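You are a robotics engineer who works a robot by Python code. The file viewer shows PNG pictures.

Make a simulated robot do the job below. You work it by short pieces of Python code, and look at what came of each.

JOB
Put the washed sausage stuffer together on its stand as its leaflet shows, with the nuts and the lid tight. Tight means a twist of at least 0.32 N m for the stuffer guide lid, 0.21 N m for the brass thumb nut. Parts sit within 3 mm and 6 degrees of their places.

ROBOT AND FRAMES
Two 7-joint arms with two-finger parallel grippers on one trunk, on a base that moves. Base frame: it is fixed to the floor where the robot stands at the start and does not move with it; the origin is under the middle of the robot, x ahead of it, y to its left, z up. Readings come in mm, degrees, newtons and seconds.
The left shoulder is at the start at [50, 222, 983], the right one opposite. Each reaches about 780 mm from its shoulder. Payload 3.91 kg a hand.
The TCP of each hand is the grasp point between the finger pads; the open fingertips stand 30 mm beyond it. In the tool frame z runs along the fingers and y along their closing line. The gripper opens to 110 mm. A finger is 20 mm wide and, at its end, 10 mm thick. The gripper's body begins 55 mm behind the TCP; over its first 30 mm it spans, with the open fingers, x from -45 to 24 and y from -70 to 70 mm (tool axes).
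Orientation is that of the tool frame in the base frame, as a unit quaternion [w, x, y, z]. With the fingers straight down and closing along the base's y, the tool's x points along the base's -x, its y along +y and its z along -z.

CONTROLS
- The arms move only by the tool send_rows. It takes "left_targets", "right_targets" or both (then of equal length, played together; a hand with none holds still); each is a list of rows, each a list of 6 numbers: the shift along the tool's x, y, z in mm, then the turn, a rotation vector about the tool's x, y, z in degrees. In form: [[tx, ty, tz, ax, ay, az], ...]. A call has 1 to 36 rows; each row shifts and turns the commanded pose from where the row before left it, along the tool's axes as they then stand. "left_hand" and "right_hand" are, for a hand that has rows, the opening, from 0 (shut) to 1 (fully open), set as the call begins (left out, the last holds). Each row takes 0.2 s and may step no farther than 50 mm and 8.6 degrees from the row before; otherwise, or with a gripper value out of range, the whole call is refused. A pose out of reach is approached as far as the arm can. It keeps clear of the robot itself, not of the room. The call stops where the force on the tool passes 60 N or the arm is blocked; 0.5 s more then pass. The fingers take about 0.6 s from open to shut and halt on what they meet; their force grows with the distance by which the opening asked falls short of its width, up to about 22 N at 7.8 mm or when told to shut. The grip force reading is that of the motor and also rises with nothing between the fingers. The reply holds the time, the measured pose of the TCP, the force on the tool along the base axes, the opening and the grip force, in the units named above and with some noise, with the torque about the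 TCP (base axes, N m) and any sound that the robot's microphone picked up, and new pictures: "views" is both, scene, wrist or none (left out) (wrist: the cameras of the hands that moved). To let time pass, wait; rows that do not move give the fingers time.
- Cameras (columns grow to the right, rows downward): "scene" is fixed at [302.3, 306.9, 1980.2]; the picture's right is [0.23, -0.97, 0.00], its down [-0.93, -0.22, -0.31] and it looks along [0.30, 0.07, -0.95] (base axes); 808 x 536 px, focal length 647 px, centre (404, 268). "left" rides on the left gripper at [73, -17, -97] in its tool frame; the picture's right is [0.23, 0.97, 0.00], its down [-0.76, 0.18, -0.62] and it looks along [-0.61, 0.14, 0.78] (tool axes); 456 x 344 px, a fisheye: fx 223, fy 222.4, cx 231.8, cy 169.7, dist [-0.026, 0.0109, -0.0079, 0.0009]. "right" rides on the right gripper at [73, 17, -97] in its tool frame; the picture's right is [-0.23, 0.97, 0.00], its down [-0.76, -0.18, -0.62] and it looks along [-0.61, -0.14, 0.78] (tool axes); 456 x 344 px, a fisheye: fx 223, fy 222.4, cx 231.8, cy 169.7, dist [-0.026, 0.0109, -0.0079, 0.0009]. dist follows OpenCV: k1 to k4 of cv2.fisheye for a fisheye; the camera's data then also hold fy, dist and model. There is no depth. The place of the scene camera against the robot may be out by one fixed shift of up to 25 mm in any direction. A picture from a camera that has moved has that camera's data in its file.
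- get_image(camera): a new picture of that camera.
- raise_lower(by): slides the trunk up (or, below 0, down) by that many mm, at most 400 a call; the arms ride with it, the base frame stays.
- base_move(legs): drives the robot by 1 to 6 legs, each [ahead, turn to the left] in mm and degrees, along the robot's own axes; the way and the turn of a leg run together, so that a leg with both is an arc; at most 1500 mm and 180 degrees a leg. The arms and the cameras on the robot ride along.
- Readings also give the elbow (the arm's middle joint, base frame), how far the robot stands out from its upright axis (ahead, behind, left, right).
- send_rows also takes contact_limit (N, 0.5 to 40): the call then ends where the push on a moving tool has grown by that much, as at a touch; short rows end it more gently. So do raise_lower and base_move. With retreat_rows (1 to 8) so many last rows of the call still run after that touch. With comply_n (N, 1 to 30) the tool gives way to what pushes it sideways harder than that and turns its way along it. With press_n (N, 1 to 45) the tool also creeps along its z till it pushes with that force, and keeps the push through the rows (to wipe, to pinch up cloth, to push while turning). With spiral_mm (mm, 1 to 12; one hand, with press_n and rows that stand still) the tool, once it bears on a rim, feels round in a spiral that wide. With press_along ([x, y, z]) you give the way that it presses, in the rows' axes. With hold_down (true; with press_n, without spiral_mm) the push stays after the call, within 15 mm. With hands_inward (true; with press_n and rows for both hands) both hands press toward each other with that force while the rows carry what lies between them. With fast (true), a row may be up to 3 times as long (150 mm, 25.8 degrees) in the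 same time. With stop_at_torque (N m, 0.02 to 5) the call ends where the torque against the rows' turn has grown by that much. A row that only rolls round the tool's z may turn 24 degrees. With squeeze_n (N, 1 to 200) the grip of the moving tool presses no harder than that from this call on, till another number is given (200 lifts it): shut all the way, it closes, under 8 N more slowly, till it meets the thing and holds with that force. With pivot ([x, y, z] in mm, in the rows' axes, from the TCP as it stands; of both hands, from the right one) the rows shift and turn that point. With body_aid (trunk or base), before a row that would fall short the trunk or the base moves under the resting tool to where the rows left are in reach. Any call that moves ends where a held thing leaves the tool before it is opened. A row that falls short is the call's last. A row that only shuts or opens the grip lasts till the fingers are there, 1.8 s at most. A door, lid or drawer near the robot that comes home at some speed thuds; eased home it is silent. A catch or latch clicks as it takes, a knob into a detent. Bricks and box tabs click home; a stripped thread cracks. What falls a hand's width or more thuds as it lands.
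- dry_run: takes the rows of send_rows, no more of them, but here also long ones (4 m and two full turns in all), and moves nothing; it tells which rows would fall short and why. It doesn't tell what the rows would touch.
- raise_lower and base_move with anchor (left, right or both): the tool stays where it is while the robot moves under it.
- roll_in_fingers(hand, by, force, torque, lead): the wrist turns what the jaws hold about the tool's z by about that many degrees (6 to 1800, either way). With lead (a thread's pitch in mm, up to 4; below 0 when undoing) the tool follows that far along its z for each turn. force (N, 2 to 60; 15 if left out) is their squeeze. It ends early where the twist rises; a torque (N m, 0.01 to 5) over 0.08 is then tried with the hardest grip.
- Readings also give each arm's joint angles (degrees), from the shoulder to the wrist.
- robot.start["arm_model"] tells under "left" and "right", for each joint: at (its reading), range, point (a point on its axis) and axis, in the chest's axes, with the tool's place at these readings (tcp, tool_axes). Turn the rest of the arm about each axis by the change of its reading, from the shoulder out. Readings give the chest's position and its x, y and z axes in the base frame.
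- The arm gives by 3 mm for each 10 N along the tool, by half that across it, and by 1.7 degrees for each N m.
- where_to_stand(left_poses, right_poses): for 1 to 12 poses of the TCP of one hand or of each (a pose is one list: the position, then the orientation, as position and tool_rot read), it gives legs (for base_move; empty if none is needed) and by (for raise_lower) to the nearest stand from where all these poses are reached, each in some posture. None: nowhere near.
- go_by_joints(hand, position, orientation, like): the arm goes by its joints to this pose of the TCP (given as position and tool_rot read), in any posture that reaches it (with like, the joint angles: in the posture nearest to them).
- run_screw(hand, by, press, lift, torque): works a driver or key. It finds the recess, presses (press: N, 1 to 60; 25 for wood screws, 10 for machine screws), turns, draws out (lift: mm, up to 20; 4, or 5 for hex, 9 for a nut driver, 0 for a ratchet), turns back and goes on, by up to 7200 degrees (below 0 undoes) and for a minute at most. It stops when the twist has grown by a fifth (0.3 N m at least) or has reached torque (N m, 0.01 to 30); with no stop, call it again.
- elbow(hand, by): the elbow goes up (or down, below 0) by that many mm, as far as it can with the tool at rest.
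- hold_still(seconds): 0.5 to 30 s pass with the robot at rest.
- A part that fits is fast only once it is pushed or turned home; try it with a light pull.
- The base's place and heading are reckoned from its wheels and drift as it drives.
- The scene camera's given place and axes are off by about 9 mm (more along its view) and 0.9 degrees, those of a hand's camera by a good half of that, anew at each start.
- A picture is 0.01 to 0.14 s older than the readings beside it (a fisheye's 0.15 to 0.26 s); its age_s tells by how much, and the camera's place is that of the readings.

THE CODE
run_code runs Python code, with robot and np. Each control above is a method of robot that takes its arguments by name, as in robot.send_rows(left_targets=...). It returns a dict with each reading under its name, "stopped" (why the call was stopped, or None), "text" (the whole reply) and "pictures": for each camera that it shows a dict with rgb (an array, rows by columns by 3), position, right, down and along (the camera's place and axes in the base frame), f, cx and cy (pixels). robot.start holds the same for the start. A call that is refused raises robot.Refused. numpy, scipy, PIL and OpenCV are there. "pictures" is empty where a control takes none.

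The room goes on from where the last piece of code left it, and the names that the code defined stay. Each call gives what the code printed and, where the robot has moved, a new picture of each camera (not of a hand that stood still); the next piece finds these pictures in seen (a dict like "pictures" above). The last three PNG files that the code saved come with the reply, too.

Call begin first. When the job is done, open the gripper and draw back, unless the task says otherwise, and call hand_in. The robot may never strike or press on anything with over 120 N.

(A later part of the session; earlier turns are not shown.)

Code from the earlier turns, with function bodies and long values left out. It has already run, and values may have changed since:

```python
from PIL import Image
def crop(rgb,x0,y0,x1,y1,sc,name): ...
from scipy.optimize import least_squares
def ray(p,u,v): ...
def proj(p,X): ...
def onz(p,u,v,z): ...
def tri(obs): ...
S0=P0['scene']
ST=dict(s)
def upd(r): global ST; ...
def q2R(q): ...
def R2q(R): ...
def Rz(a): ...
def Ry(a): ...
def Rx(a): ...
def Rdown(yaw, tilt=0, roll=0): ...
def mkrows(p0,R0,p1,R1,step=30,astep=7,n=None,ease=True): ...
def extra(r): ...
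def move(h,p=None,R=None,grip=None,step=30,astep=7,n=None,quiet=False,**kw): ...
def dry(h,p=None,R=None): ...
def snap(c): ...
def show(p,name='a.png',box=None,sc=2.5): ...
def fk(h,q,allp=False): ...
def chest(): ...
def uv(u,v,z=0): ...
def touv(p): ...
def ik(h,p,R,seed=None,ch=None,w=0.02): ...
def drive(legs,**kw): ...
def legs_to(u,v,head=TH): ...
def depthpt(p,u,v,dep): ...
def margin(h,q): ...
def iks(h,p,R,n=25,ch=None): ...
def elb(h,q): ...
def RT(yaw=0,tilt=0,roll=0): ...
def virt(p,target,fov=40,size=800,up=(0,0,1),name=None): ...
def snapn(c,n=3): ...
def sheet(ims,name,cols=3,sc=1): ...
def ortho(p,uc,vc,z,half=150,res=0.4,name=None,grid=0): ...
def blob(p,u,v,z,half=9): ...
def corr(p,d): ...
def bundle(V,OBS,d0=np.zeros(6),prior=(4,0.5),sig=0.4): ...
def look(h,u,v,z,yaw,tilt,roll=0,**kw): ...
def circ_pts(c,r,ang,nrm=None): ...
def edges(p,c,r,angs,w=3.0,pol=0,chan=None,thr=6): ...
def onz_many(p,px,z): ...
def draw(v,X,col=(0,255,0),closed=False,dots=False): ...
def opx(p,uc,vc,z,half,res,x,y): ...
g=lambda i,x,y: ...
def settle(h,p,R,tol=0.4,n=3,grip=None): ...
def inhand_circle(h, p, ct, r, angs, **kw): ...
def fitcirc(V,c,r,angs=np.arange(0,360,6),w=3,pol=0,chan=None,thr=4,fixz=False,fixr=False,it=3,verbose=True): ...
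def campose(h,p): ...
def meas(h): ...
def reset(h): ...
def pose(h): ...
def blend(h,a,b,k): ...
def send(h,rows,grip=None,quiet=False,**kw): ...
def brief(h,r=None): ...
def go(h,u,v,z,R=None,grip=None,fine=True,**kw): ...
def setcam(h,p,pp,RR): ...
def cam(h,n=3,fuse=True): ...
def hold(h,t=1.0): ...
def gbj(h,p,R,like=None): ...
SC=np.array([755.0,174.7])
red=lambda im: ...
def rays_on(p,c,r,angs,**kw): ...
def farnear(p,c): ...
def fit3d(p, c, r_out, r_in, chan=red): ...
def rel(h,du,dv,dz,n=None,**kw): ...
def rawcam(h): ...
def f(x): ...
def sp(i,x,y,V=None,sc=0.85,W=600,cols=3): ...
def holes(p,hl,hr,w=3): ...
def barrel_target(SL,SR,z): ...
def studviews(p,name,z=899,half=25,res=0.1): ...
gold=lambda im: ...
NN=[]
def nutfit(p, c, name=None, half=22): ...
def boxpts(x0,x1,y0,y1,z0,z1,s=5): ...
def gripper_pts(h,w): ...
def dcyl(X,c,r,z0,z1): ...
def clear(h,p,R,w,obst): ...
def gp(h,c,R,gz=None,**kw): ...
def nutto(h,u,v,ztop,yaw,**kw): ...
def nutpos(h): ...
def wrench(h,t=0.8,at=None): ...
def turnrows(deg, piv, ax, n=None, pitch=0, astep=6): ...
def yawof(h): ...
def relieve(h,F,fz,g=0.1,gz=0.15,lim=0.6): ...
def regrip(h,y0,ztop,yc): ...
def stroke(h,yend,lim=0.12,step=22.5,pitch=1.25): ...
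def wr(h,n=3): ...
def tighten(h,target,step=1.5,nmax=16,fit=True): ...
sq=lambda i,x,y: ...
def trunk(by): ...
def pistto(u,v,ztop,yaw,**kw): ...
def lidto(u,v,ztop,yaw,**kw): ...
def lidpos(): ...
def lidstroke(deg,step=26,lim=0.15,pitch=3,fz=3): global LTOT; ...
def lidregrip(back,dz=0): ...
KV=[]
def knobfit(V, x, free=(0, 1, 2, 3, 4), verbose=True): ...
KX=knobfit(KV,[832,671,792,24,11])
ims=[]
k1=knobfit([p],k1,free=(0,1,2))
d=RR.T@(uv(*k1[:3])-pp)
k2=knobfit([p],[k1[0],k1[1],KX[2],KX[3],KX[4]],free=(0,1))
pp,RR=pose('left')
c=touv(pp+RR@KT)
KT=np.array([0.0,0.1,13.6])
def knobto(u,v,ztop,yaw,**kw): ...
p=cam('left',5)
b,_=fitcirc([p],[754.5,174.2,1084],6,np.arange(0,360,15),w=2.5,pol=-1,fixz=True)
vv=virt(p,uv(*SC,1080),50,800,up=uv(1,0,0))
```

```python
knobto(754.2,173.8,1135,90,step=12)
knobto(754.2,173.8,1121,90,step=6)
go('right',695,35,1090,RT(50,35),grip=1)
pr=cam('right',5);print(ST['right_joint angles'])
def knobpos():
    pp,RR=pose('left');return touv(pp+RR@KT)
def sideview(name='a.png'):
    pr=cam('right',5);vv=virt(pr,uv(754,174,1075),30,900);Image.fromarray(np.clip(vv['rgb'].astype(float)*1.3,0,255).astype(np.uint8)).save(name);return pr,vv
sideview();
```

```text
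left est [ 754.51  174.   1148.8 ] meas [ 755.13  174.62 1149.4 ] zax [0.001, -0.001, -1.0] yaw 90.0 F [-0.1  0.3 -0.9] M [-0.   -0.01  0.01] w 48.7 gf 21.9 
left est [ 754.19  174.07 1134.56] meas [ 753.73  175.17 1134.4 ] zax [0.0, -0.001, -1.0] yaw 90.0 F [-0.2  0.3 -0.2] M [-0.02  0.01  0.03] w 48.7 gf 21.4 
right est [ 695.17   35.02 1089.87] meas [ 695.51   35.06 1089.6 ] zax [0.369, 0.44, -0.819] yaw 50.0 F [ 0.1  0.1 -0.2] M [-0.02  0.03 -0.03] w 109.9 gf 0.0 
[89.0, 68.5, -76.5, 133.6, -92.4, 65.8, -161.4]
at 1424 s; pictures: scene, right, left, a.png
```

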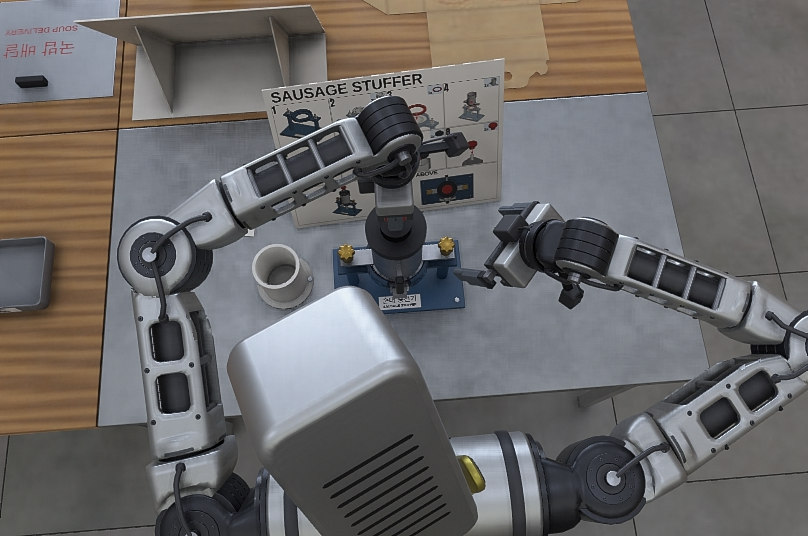

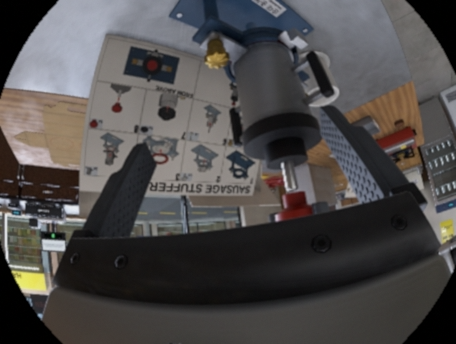

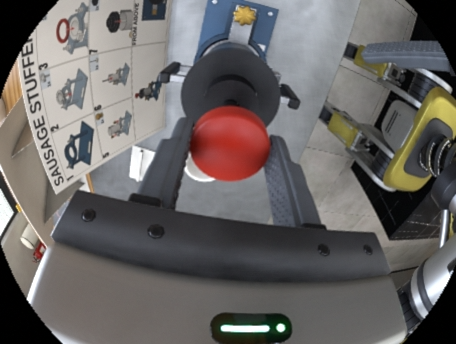

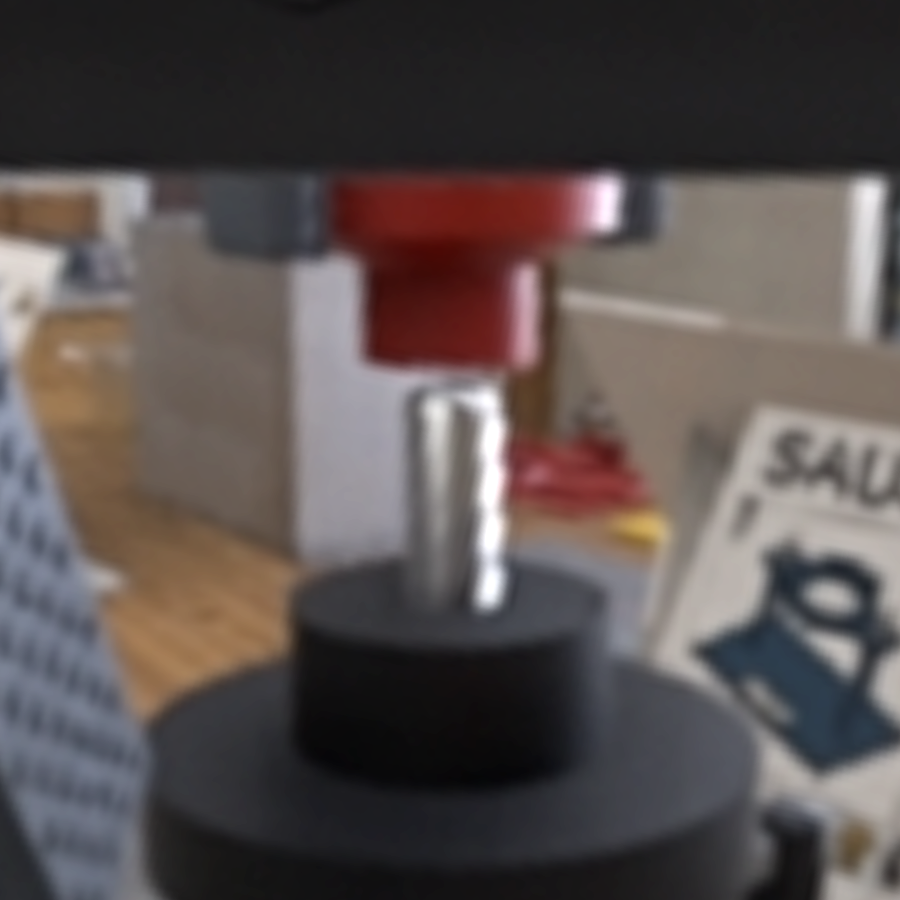

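```python
rel('left',0.3,-0.2,0,quiet=True)
r=rel('left',0,0,-30,n=36,contact_limit=4)
NTt=KT.copy()
print(knobpos(),wrench('left'))
sideview();
```

```text
| heard: snap
left est [ 755.42  173.9  1115.6 ] meas [ 755.42  173.9  1115.6 ] zax [0.001, -0.002, -1.0] yaw 90.0 F [-0.4  0.   0.7] M [ 0.01 -0.03  0.  ] w 48.7 gf 21.8 STOP: stopped in row 27 (left hand): the force on the tool changed by as much as was asked; the commanded pose now l
[ 755.34  173.87 1102.  ] (array([-0.64,  0.31,  1.  ]), array([ 0.  , -0.02, -0.02]))
at 1431 s; pictures: scene, left, a.png
```

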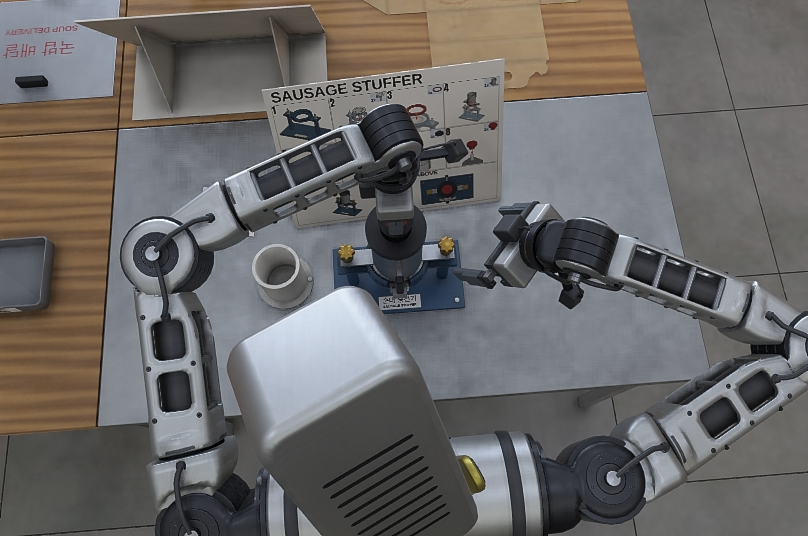

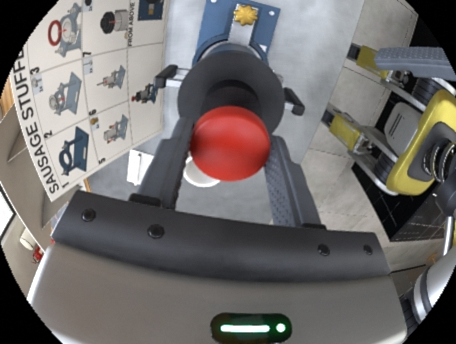

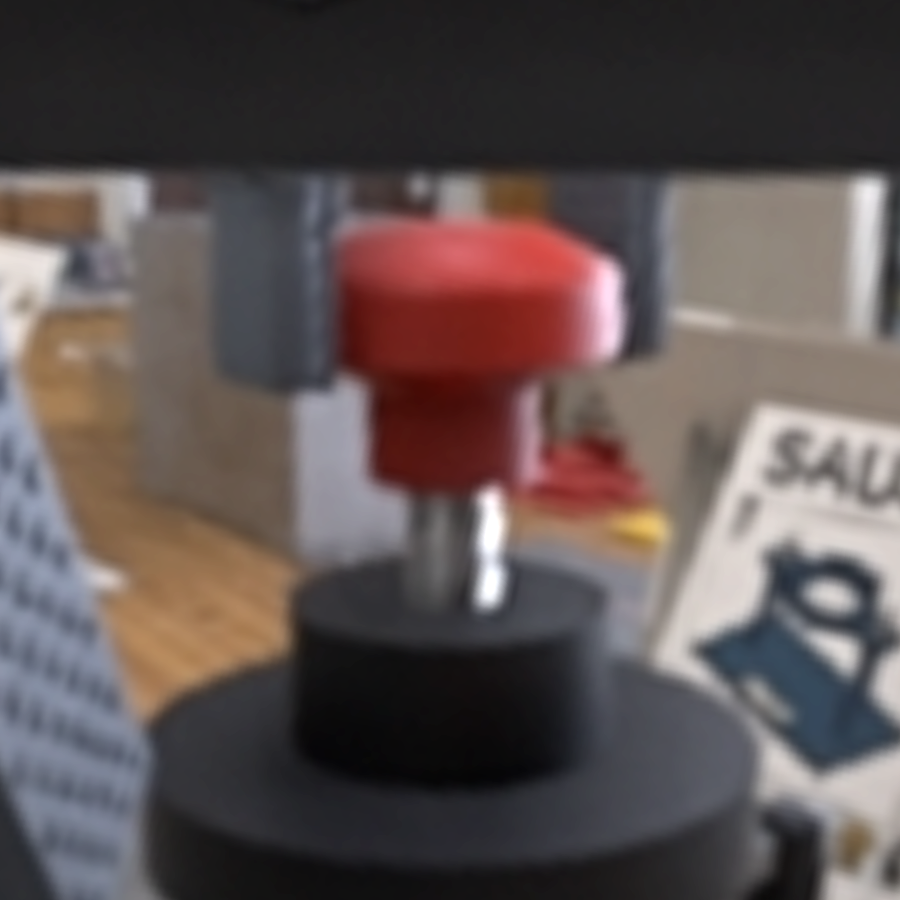

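```python
for i in range(10):
    rel('left',0,0,-0.7,quiet=True);F,M=wrench('left');print('press',touv(meas('left')[0]),F)
    if F[2]>11: break
sideview('a.png')
for j in range(12):
    rel('left',0,0,0.7,quiet=True);F,M=wrench('left');print('pull',touv(meas('left')[0]),F)
    if F[2]<-2: break
rel('left',0,0,1.0,quiet=True);print(wr('left'))
sideview('b.png')
for j in range(10):
    rel('left',0,0,-0.6,quiet=True);F,M=wrench('left');print('down',touv(meas('left')[0]),F)
    if F[2]>1.5: break
```

```text
press [ 754.03  173.5  1116.8 ] [ 1.18 -0.59  3.4 ]
press [ 754.32  173.41 1116.7 ] [1.49 0.05 4.8 ]
press [ 754.45  173.47 1116.7 ] [0.47 0.16 6.2 ]
press [ 754.45  173.47 1116.7 ] [ 1.18 -1.22  6.9 ]
press [ 754.91  173.95 1117.9 ] [-0.36  1.48  7.9 ]
press [ 754.69  173.92 1117.9 ] [0.62 0.96 9.8 ]
press [ 754.6   173.95 1117.9 ] [ 1.23 -0.08 11.2 ]
pull [ 754.69  173.92 1117.9 ] [-0.17  1.1   9.5 ]
pull [ 754.88  173.86 1117.9 ] [-1.2  -0.14  8.8 ]
pull [ 754.88  173.86 1117.9 ] [0.24 1.08 8.  ]
pull [ 754.79  173.89 1117.9 ] [ 0.29 -0.41  5.5 ]
pull [ 754.69  173.92 1117.9 ] [0.05 0.82 3.4 ]
pull [ 754.63  174.36 1117.9 ] [-0.12 -1.01  1.4 ]
pull [ 754.66  174.14 1117.9 ] [-0.12 -0.38  3.4 ]
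pull [ 755.23  173.96 1117.9 ] [-1.16 -0.68 -0.1 ]
pull [ 755.2   173.86 1118.  ] [-1.44 -1.22 -3.  ]
(array([-0.34,  0.25, -2.63]), array([-0.01,  0.02,  0.01]))
down [ 753.99  174.35 1118.  ] [-1.57 -0.97 -2.6 ]
down [ 754.99  173.2  1117.2 ] [-0.82 -0.26 -3.7 ]
down [ 754.89  173.23 1117.  ] [-1.25 -0.96 -1.3 ]
down [ 754.67  173.19 1117.  ] [-0.41  0.34  2.3 ]
at 1458 s; pictures: scene, a.png, b.png
```

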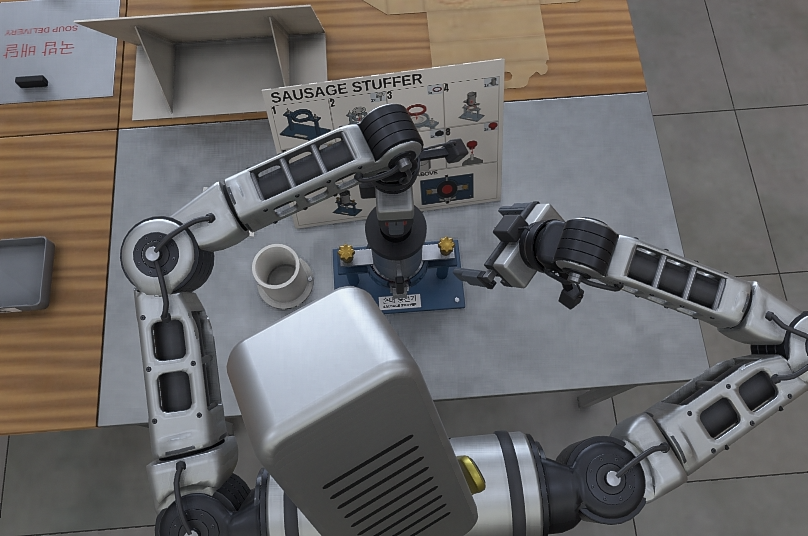

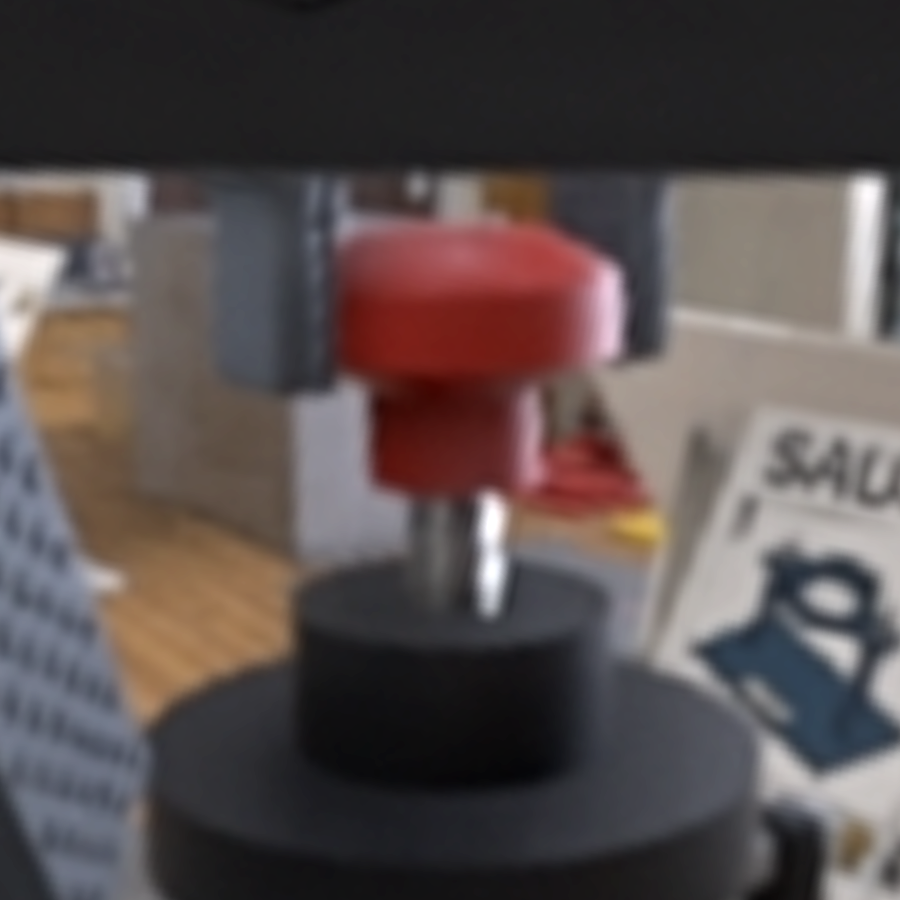

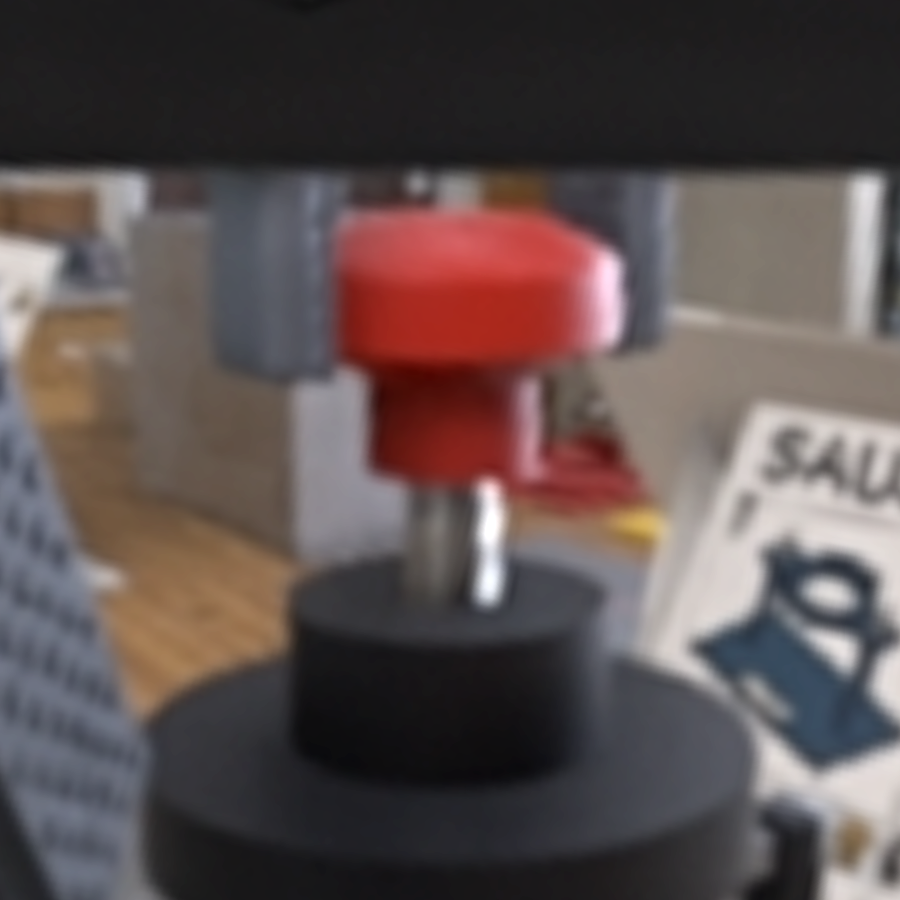

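```python
send('left',[[0]*6]*3,grip=0.75)
rel('left',0,0,70,step=12)
go('right',680,-60,1110,RT(10,10),fine=False)
pt=cam('left');knobfit([pt],[754.3,174,1102,KX[3],KX[4]],free=(0,1,2))
go('left',750,340,1180,RT(90,-10),fine=False)
go('left',754,310,1010,RT(90,-25))
p1=cam('left',5);nutfit(p1,[754.3,260.4,935])
go('left',700,380,1030,RT(30,0),fine=False)
dry('left',uv(670,300,975),RT(-35,30))
go('left',670,300,975,RT(-35,30))
p2=cam('left',5)
go('right',755,30,1010,RT(-90,-25))
p3=cam('right',5);nutfit(p3,[756.2,88.4,935])
go('right',700,-20,1030,RT(-20,0),fine=False)
go('right',675,40,975,RT(35,30))
p4=cam('right',5)
virt(p2,uv(745,190,935),62,(1000,1000),name='a.png');virt(p4,uv(745,160,935),62,(1000,1000),name='b.png');
```

```text
left est [ 754.73  173.7  1117.33] meas [ 754.88  173.86 1116.2 ] zax [-0.0, -0.003, -1.0] yaw 89.9 F [-0.6  1.3 -0.1] M [0.02 0.03 0.01] w 82.7 gf 0.1 
left est [ 754.66  173.92 1187.02] meas [ 754.3   174.99 1185.5 ] zax [-0.0, -0.003, -1.0] yaw 89.9 F [-0.5  0.5  0. ] M [0.03 0.02 0.01] w 82.7 gf 0.0 
knob [ 754.93  172.31 1105.68   24.27   12.79] n 66 mad 0.09
left est [ 753.84  310.63 1009.33] meas [ 753.51  311.88 1008.  ] zax [0.0, -0.42, -0.907] yaw 90.0 F [-1.  -0.2 -0.1] M [-0.03  0.06 -0.02] w 82.7 gf 0.1 
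nut 754.48 260.57 r 11.7..14.3 lobe at 0.9
every row is in reach
left est [669.63 299.51 974.73] meas [668.88 298.52 974.2 ] zax [0.41, -0.287, -0.866] yaw -34.9 F [-0.9  0.2  0. ] M [-0.    0.02  0.03] w 82.7 gf 0.0 
right est [ 755.35   30.21 1010.07] meas [ 756.06   30.64 1010.2 ] zax [0.0, 0.423, -0.906] yaw -90.1 F [-0.7 -0.4  0.6] M [ 0.03  0.01 -0.01] w 109.9 gf 0.1 
nut 756.54 87.53 r 11.4..14.2 lobe at -2.3
right est [675.27  40.15 974.4 ] meas [675.81  40.44 973.2 ] zax [0.409, 0.286, -0.866] yaw 34.9 F [ 0.4 -0.5 -0.6] M [-0.03  0.01  0.01] w 109.9 gf 0.0
at 1485 s; pictures: scene, right, left, a.png, b.png
```

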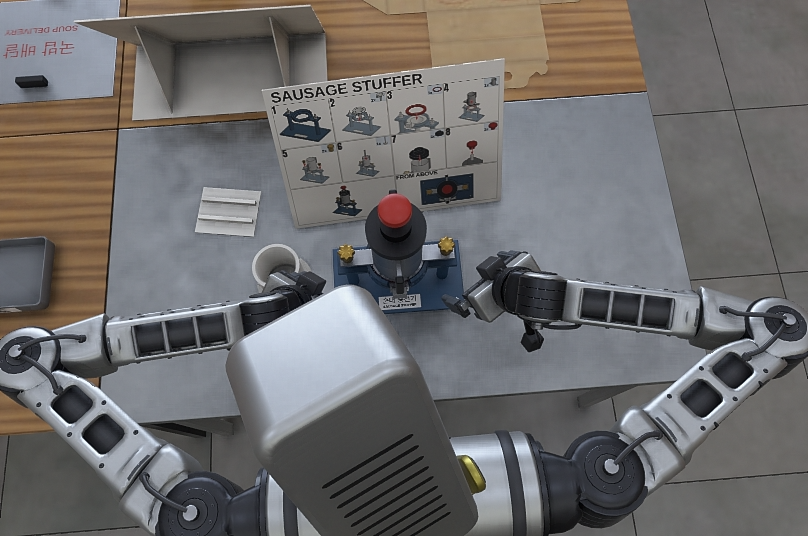

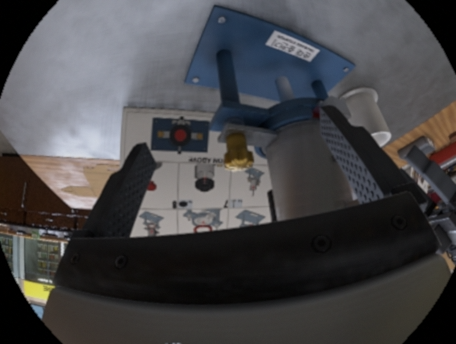

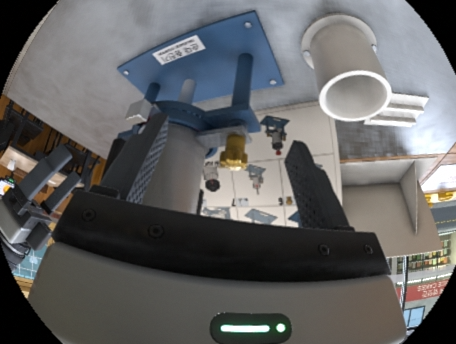

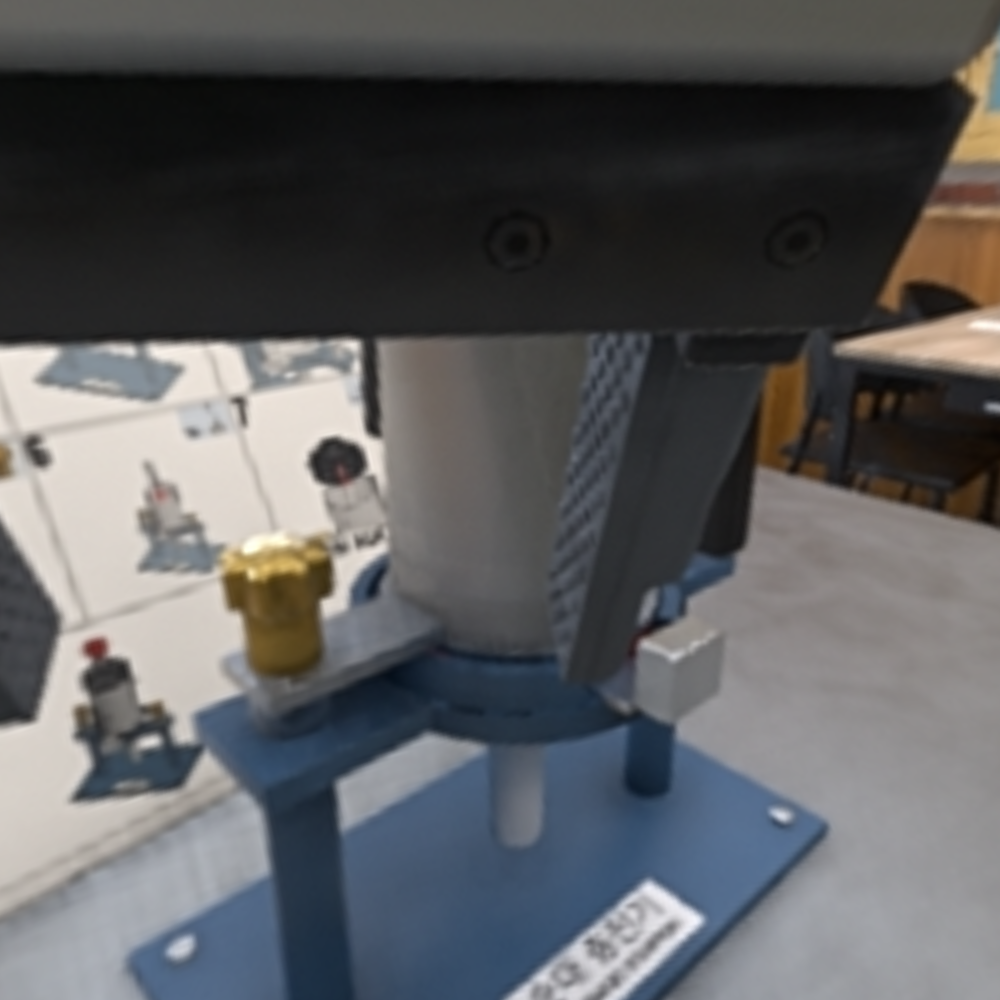

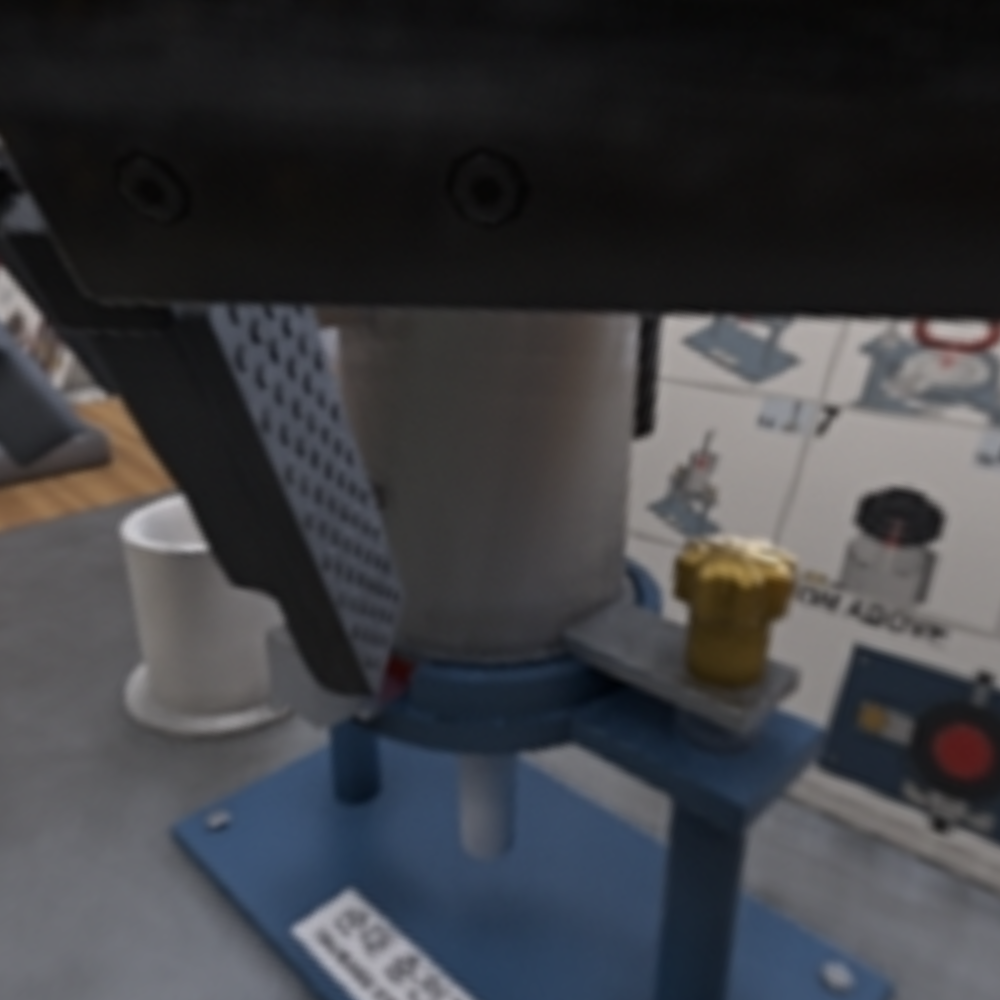

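```python
go('right',650,-60,1050,RT(0,10),fine=False)
go('right',600,-200,1130,RT(-40,0))
go('left',650,400,1050,RT(0,10),fine=False,grip=1)
go('left',690,330,1130,RT(-35,25))
pf=cam('left',5);virt(pf,uv(754,174,1000),60,(800,1000),name='b.png')
go('left',590,560,1130,RT(40,0))
robot.hold_still(seconds=2)
sf=snap('scene')
sheet([S0['rgb'][0:440,0:740],sf['rgb'][0:440,0:740]],'a.png',1,1.3)
```

```text
right est [ 599.63 -200.26 1129.53] meas [ 598.89 -200.79 1128.6 ] zax [-0.0, -0.001, -1.0] yaw -40.0 F [-0.8  0.4 -0.6] M [0.02 0.03 0.03] w 109.9 gf 0.1 
left est [ 689.86  330.   1130.4 ] meas [ 689.59  329.99 1131.2 ] zax [0.346, -0.241, -0.907] yaw -35.1 F [-0.6 -1.   0.7] M [-0.02  0.04  0.01] w 109.6 gf 0.0 
left est [ 589.46  560.02 1129.5 ] meas [ 588.37  560.05 1128.5 ] zax [-0.0, 0.0, -1.0] yaw 40.1 F [0.7 0.9 0.2] M [ 0.    0.01 -0.03] w 109.6 gf 0.0
at 1498 s; pictures: scene, right, left, b.png, a.png
```

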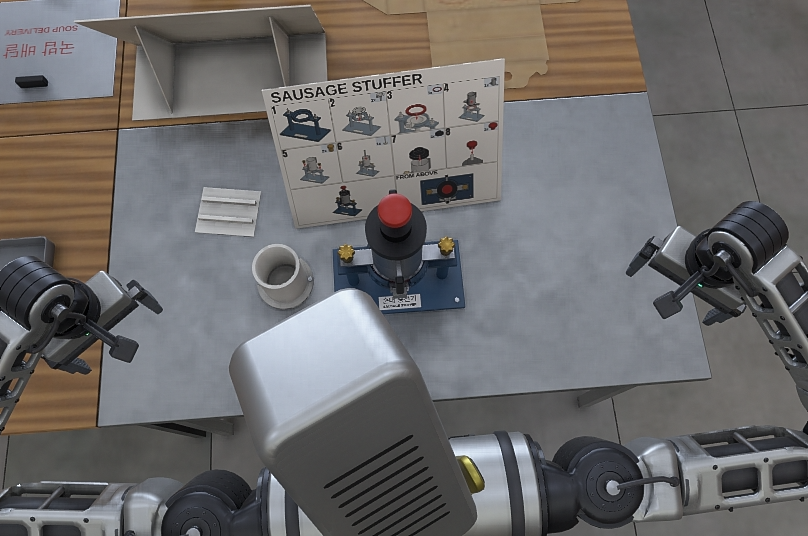

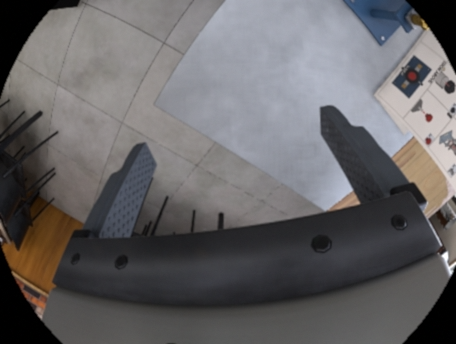

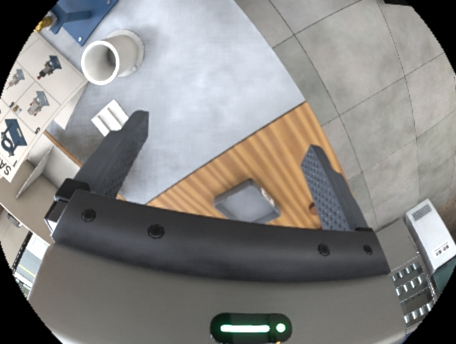

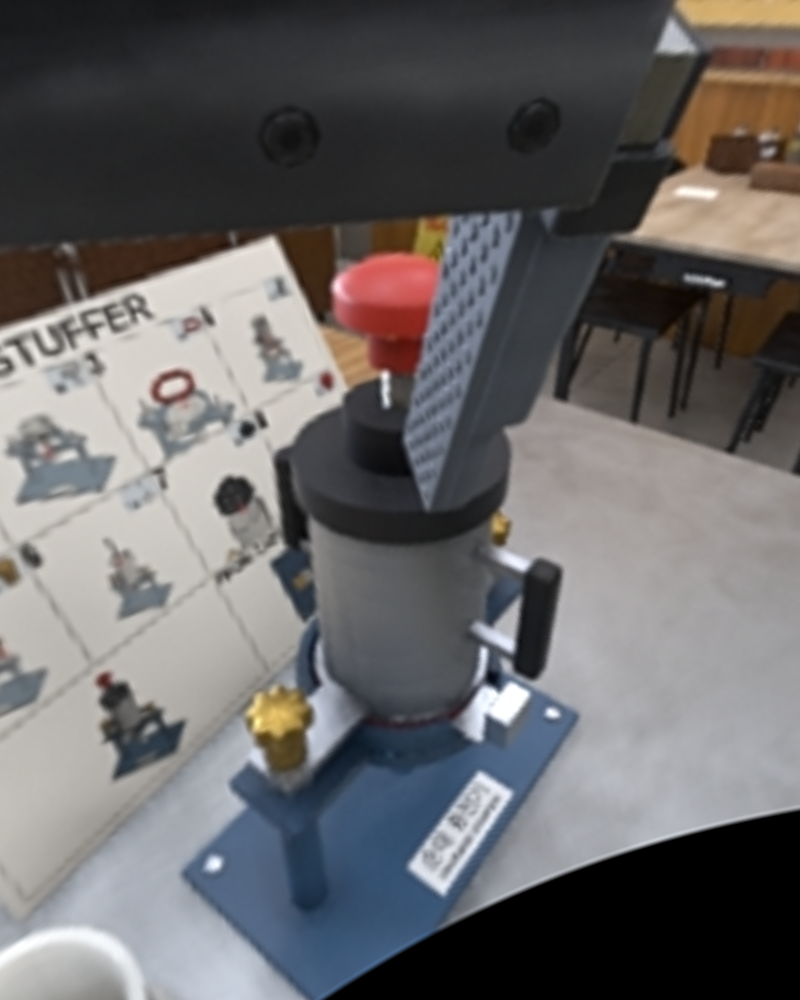

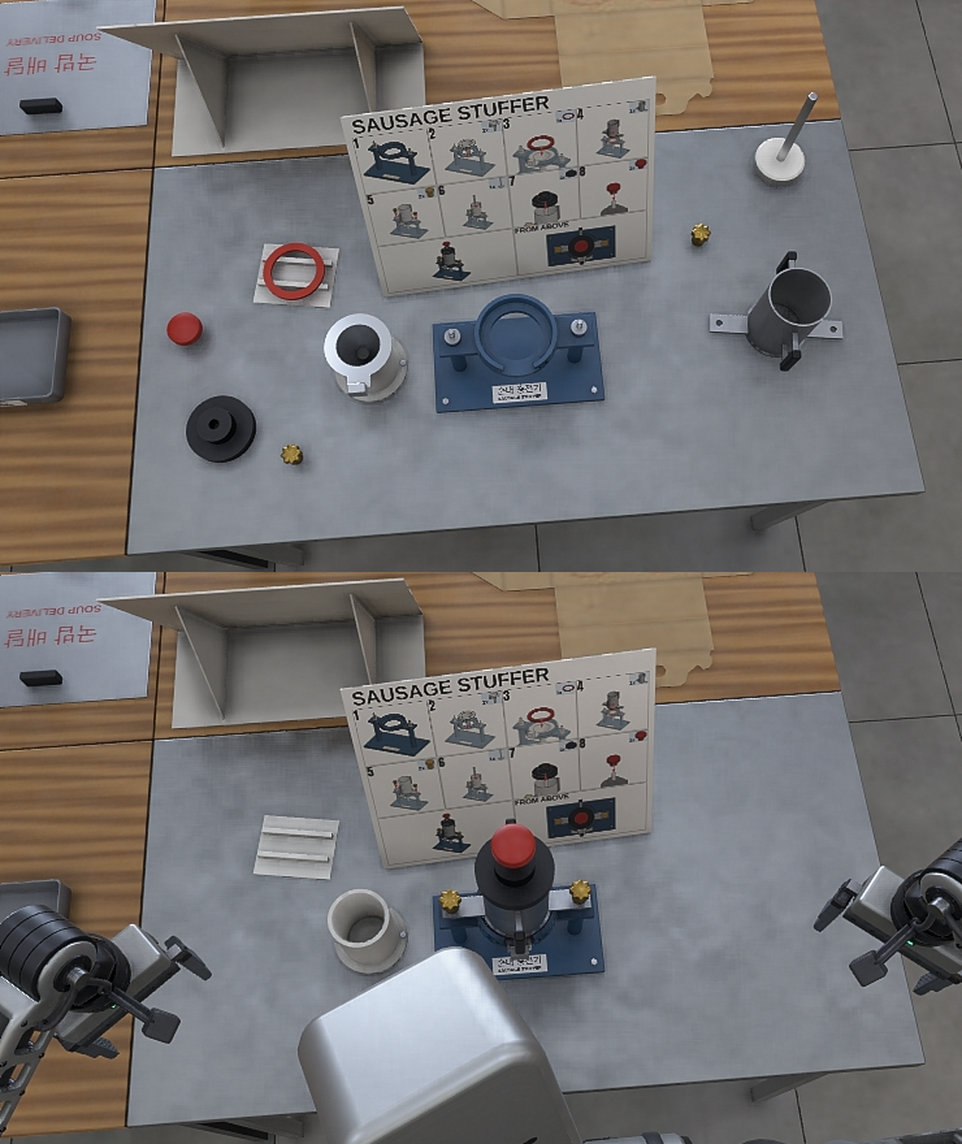

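Request:
hand_in()

```text
Handed in.
```

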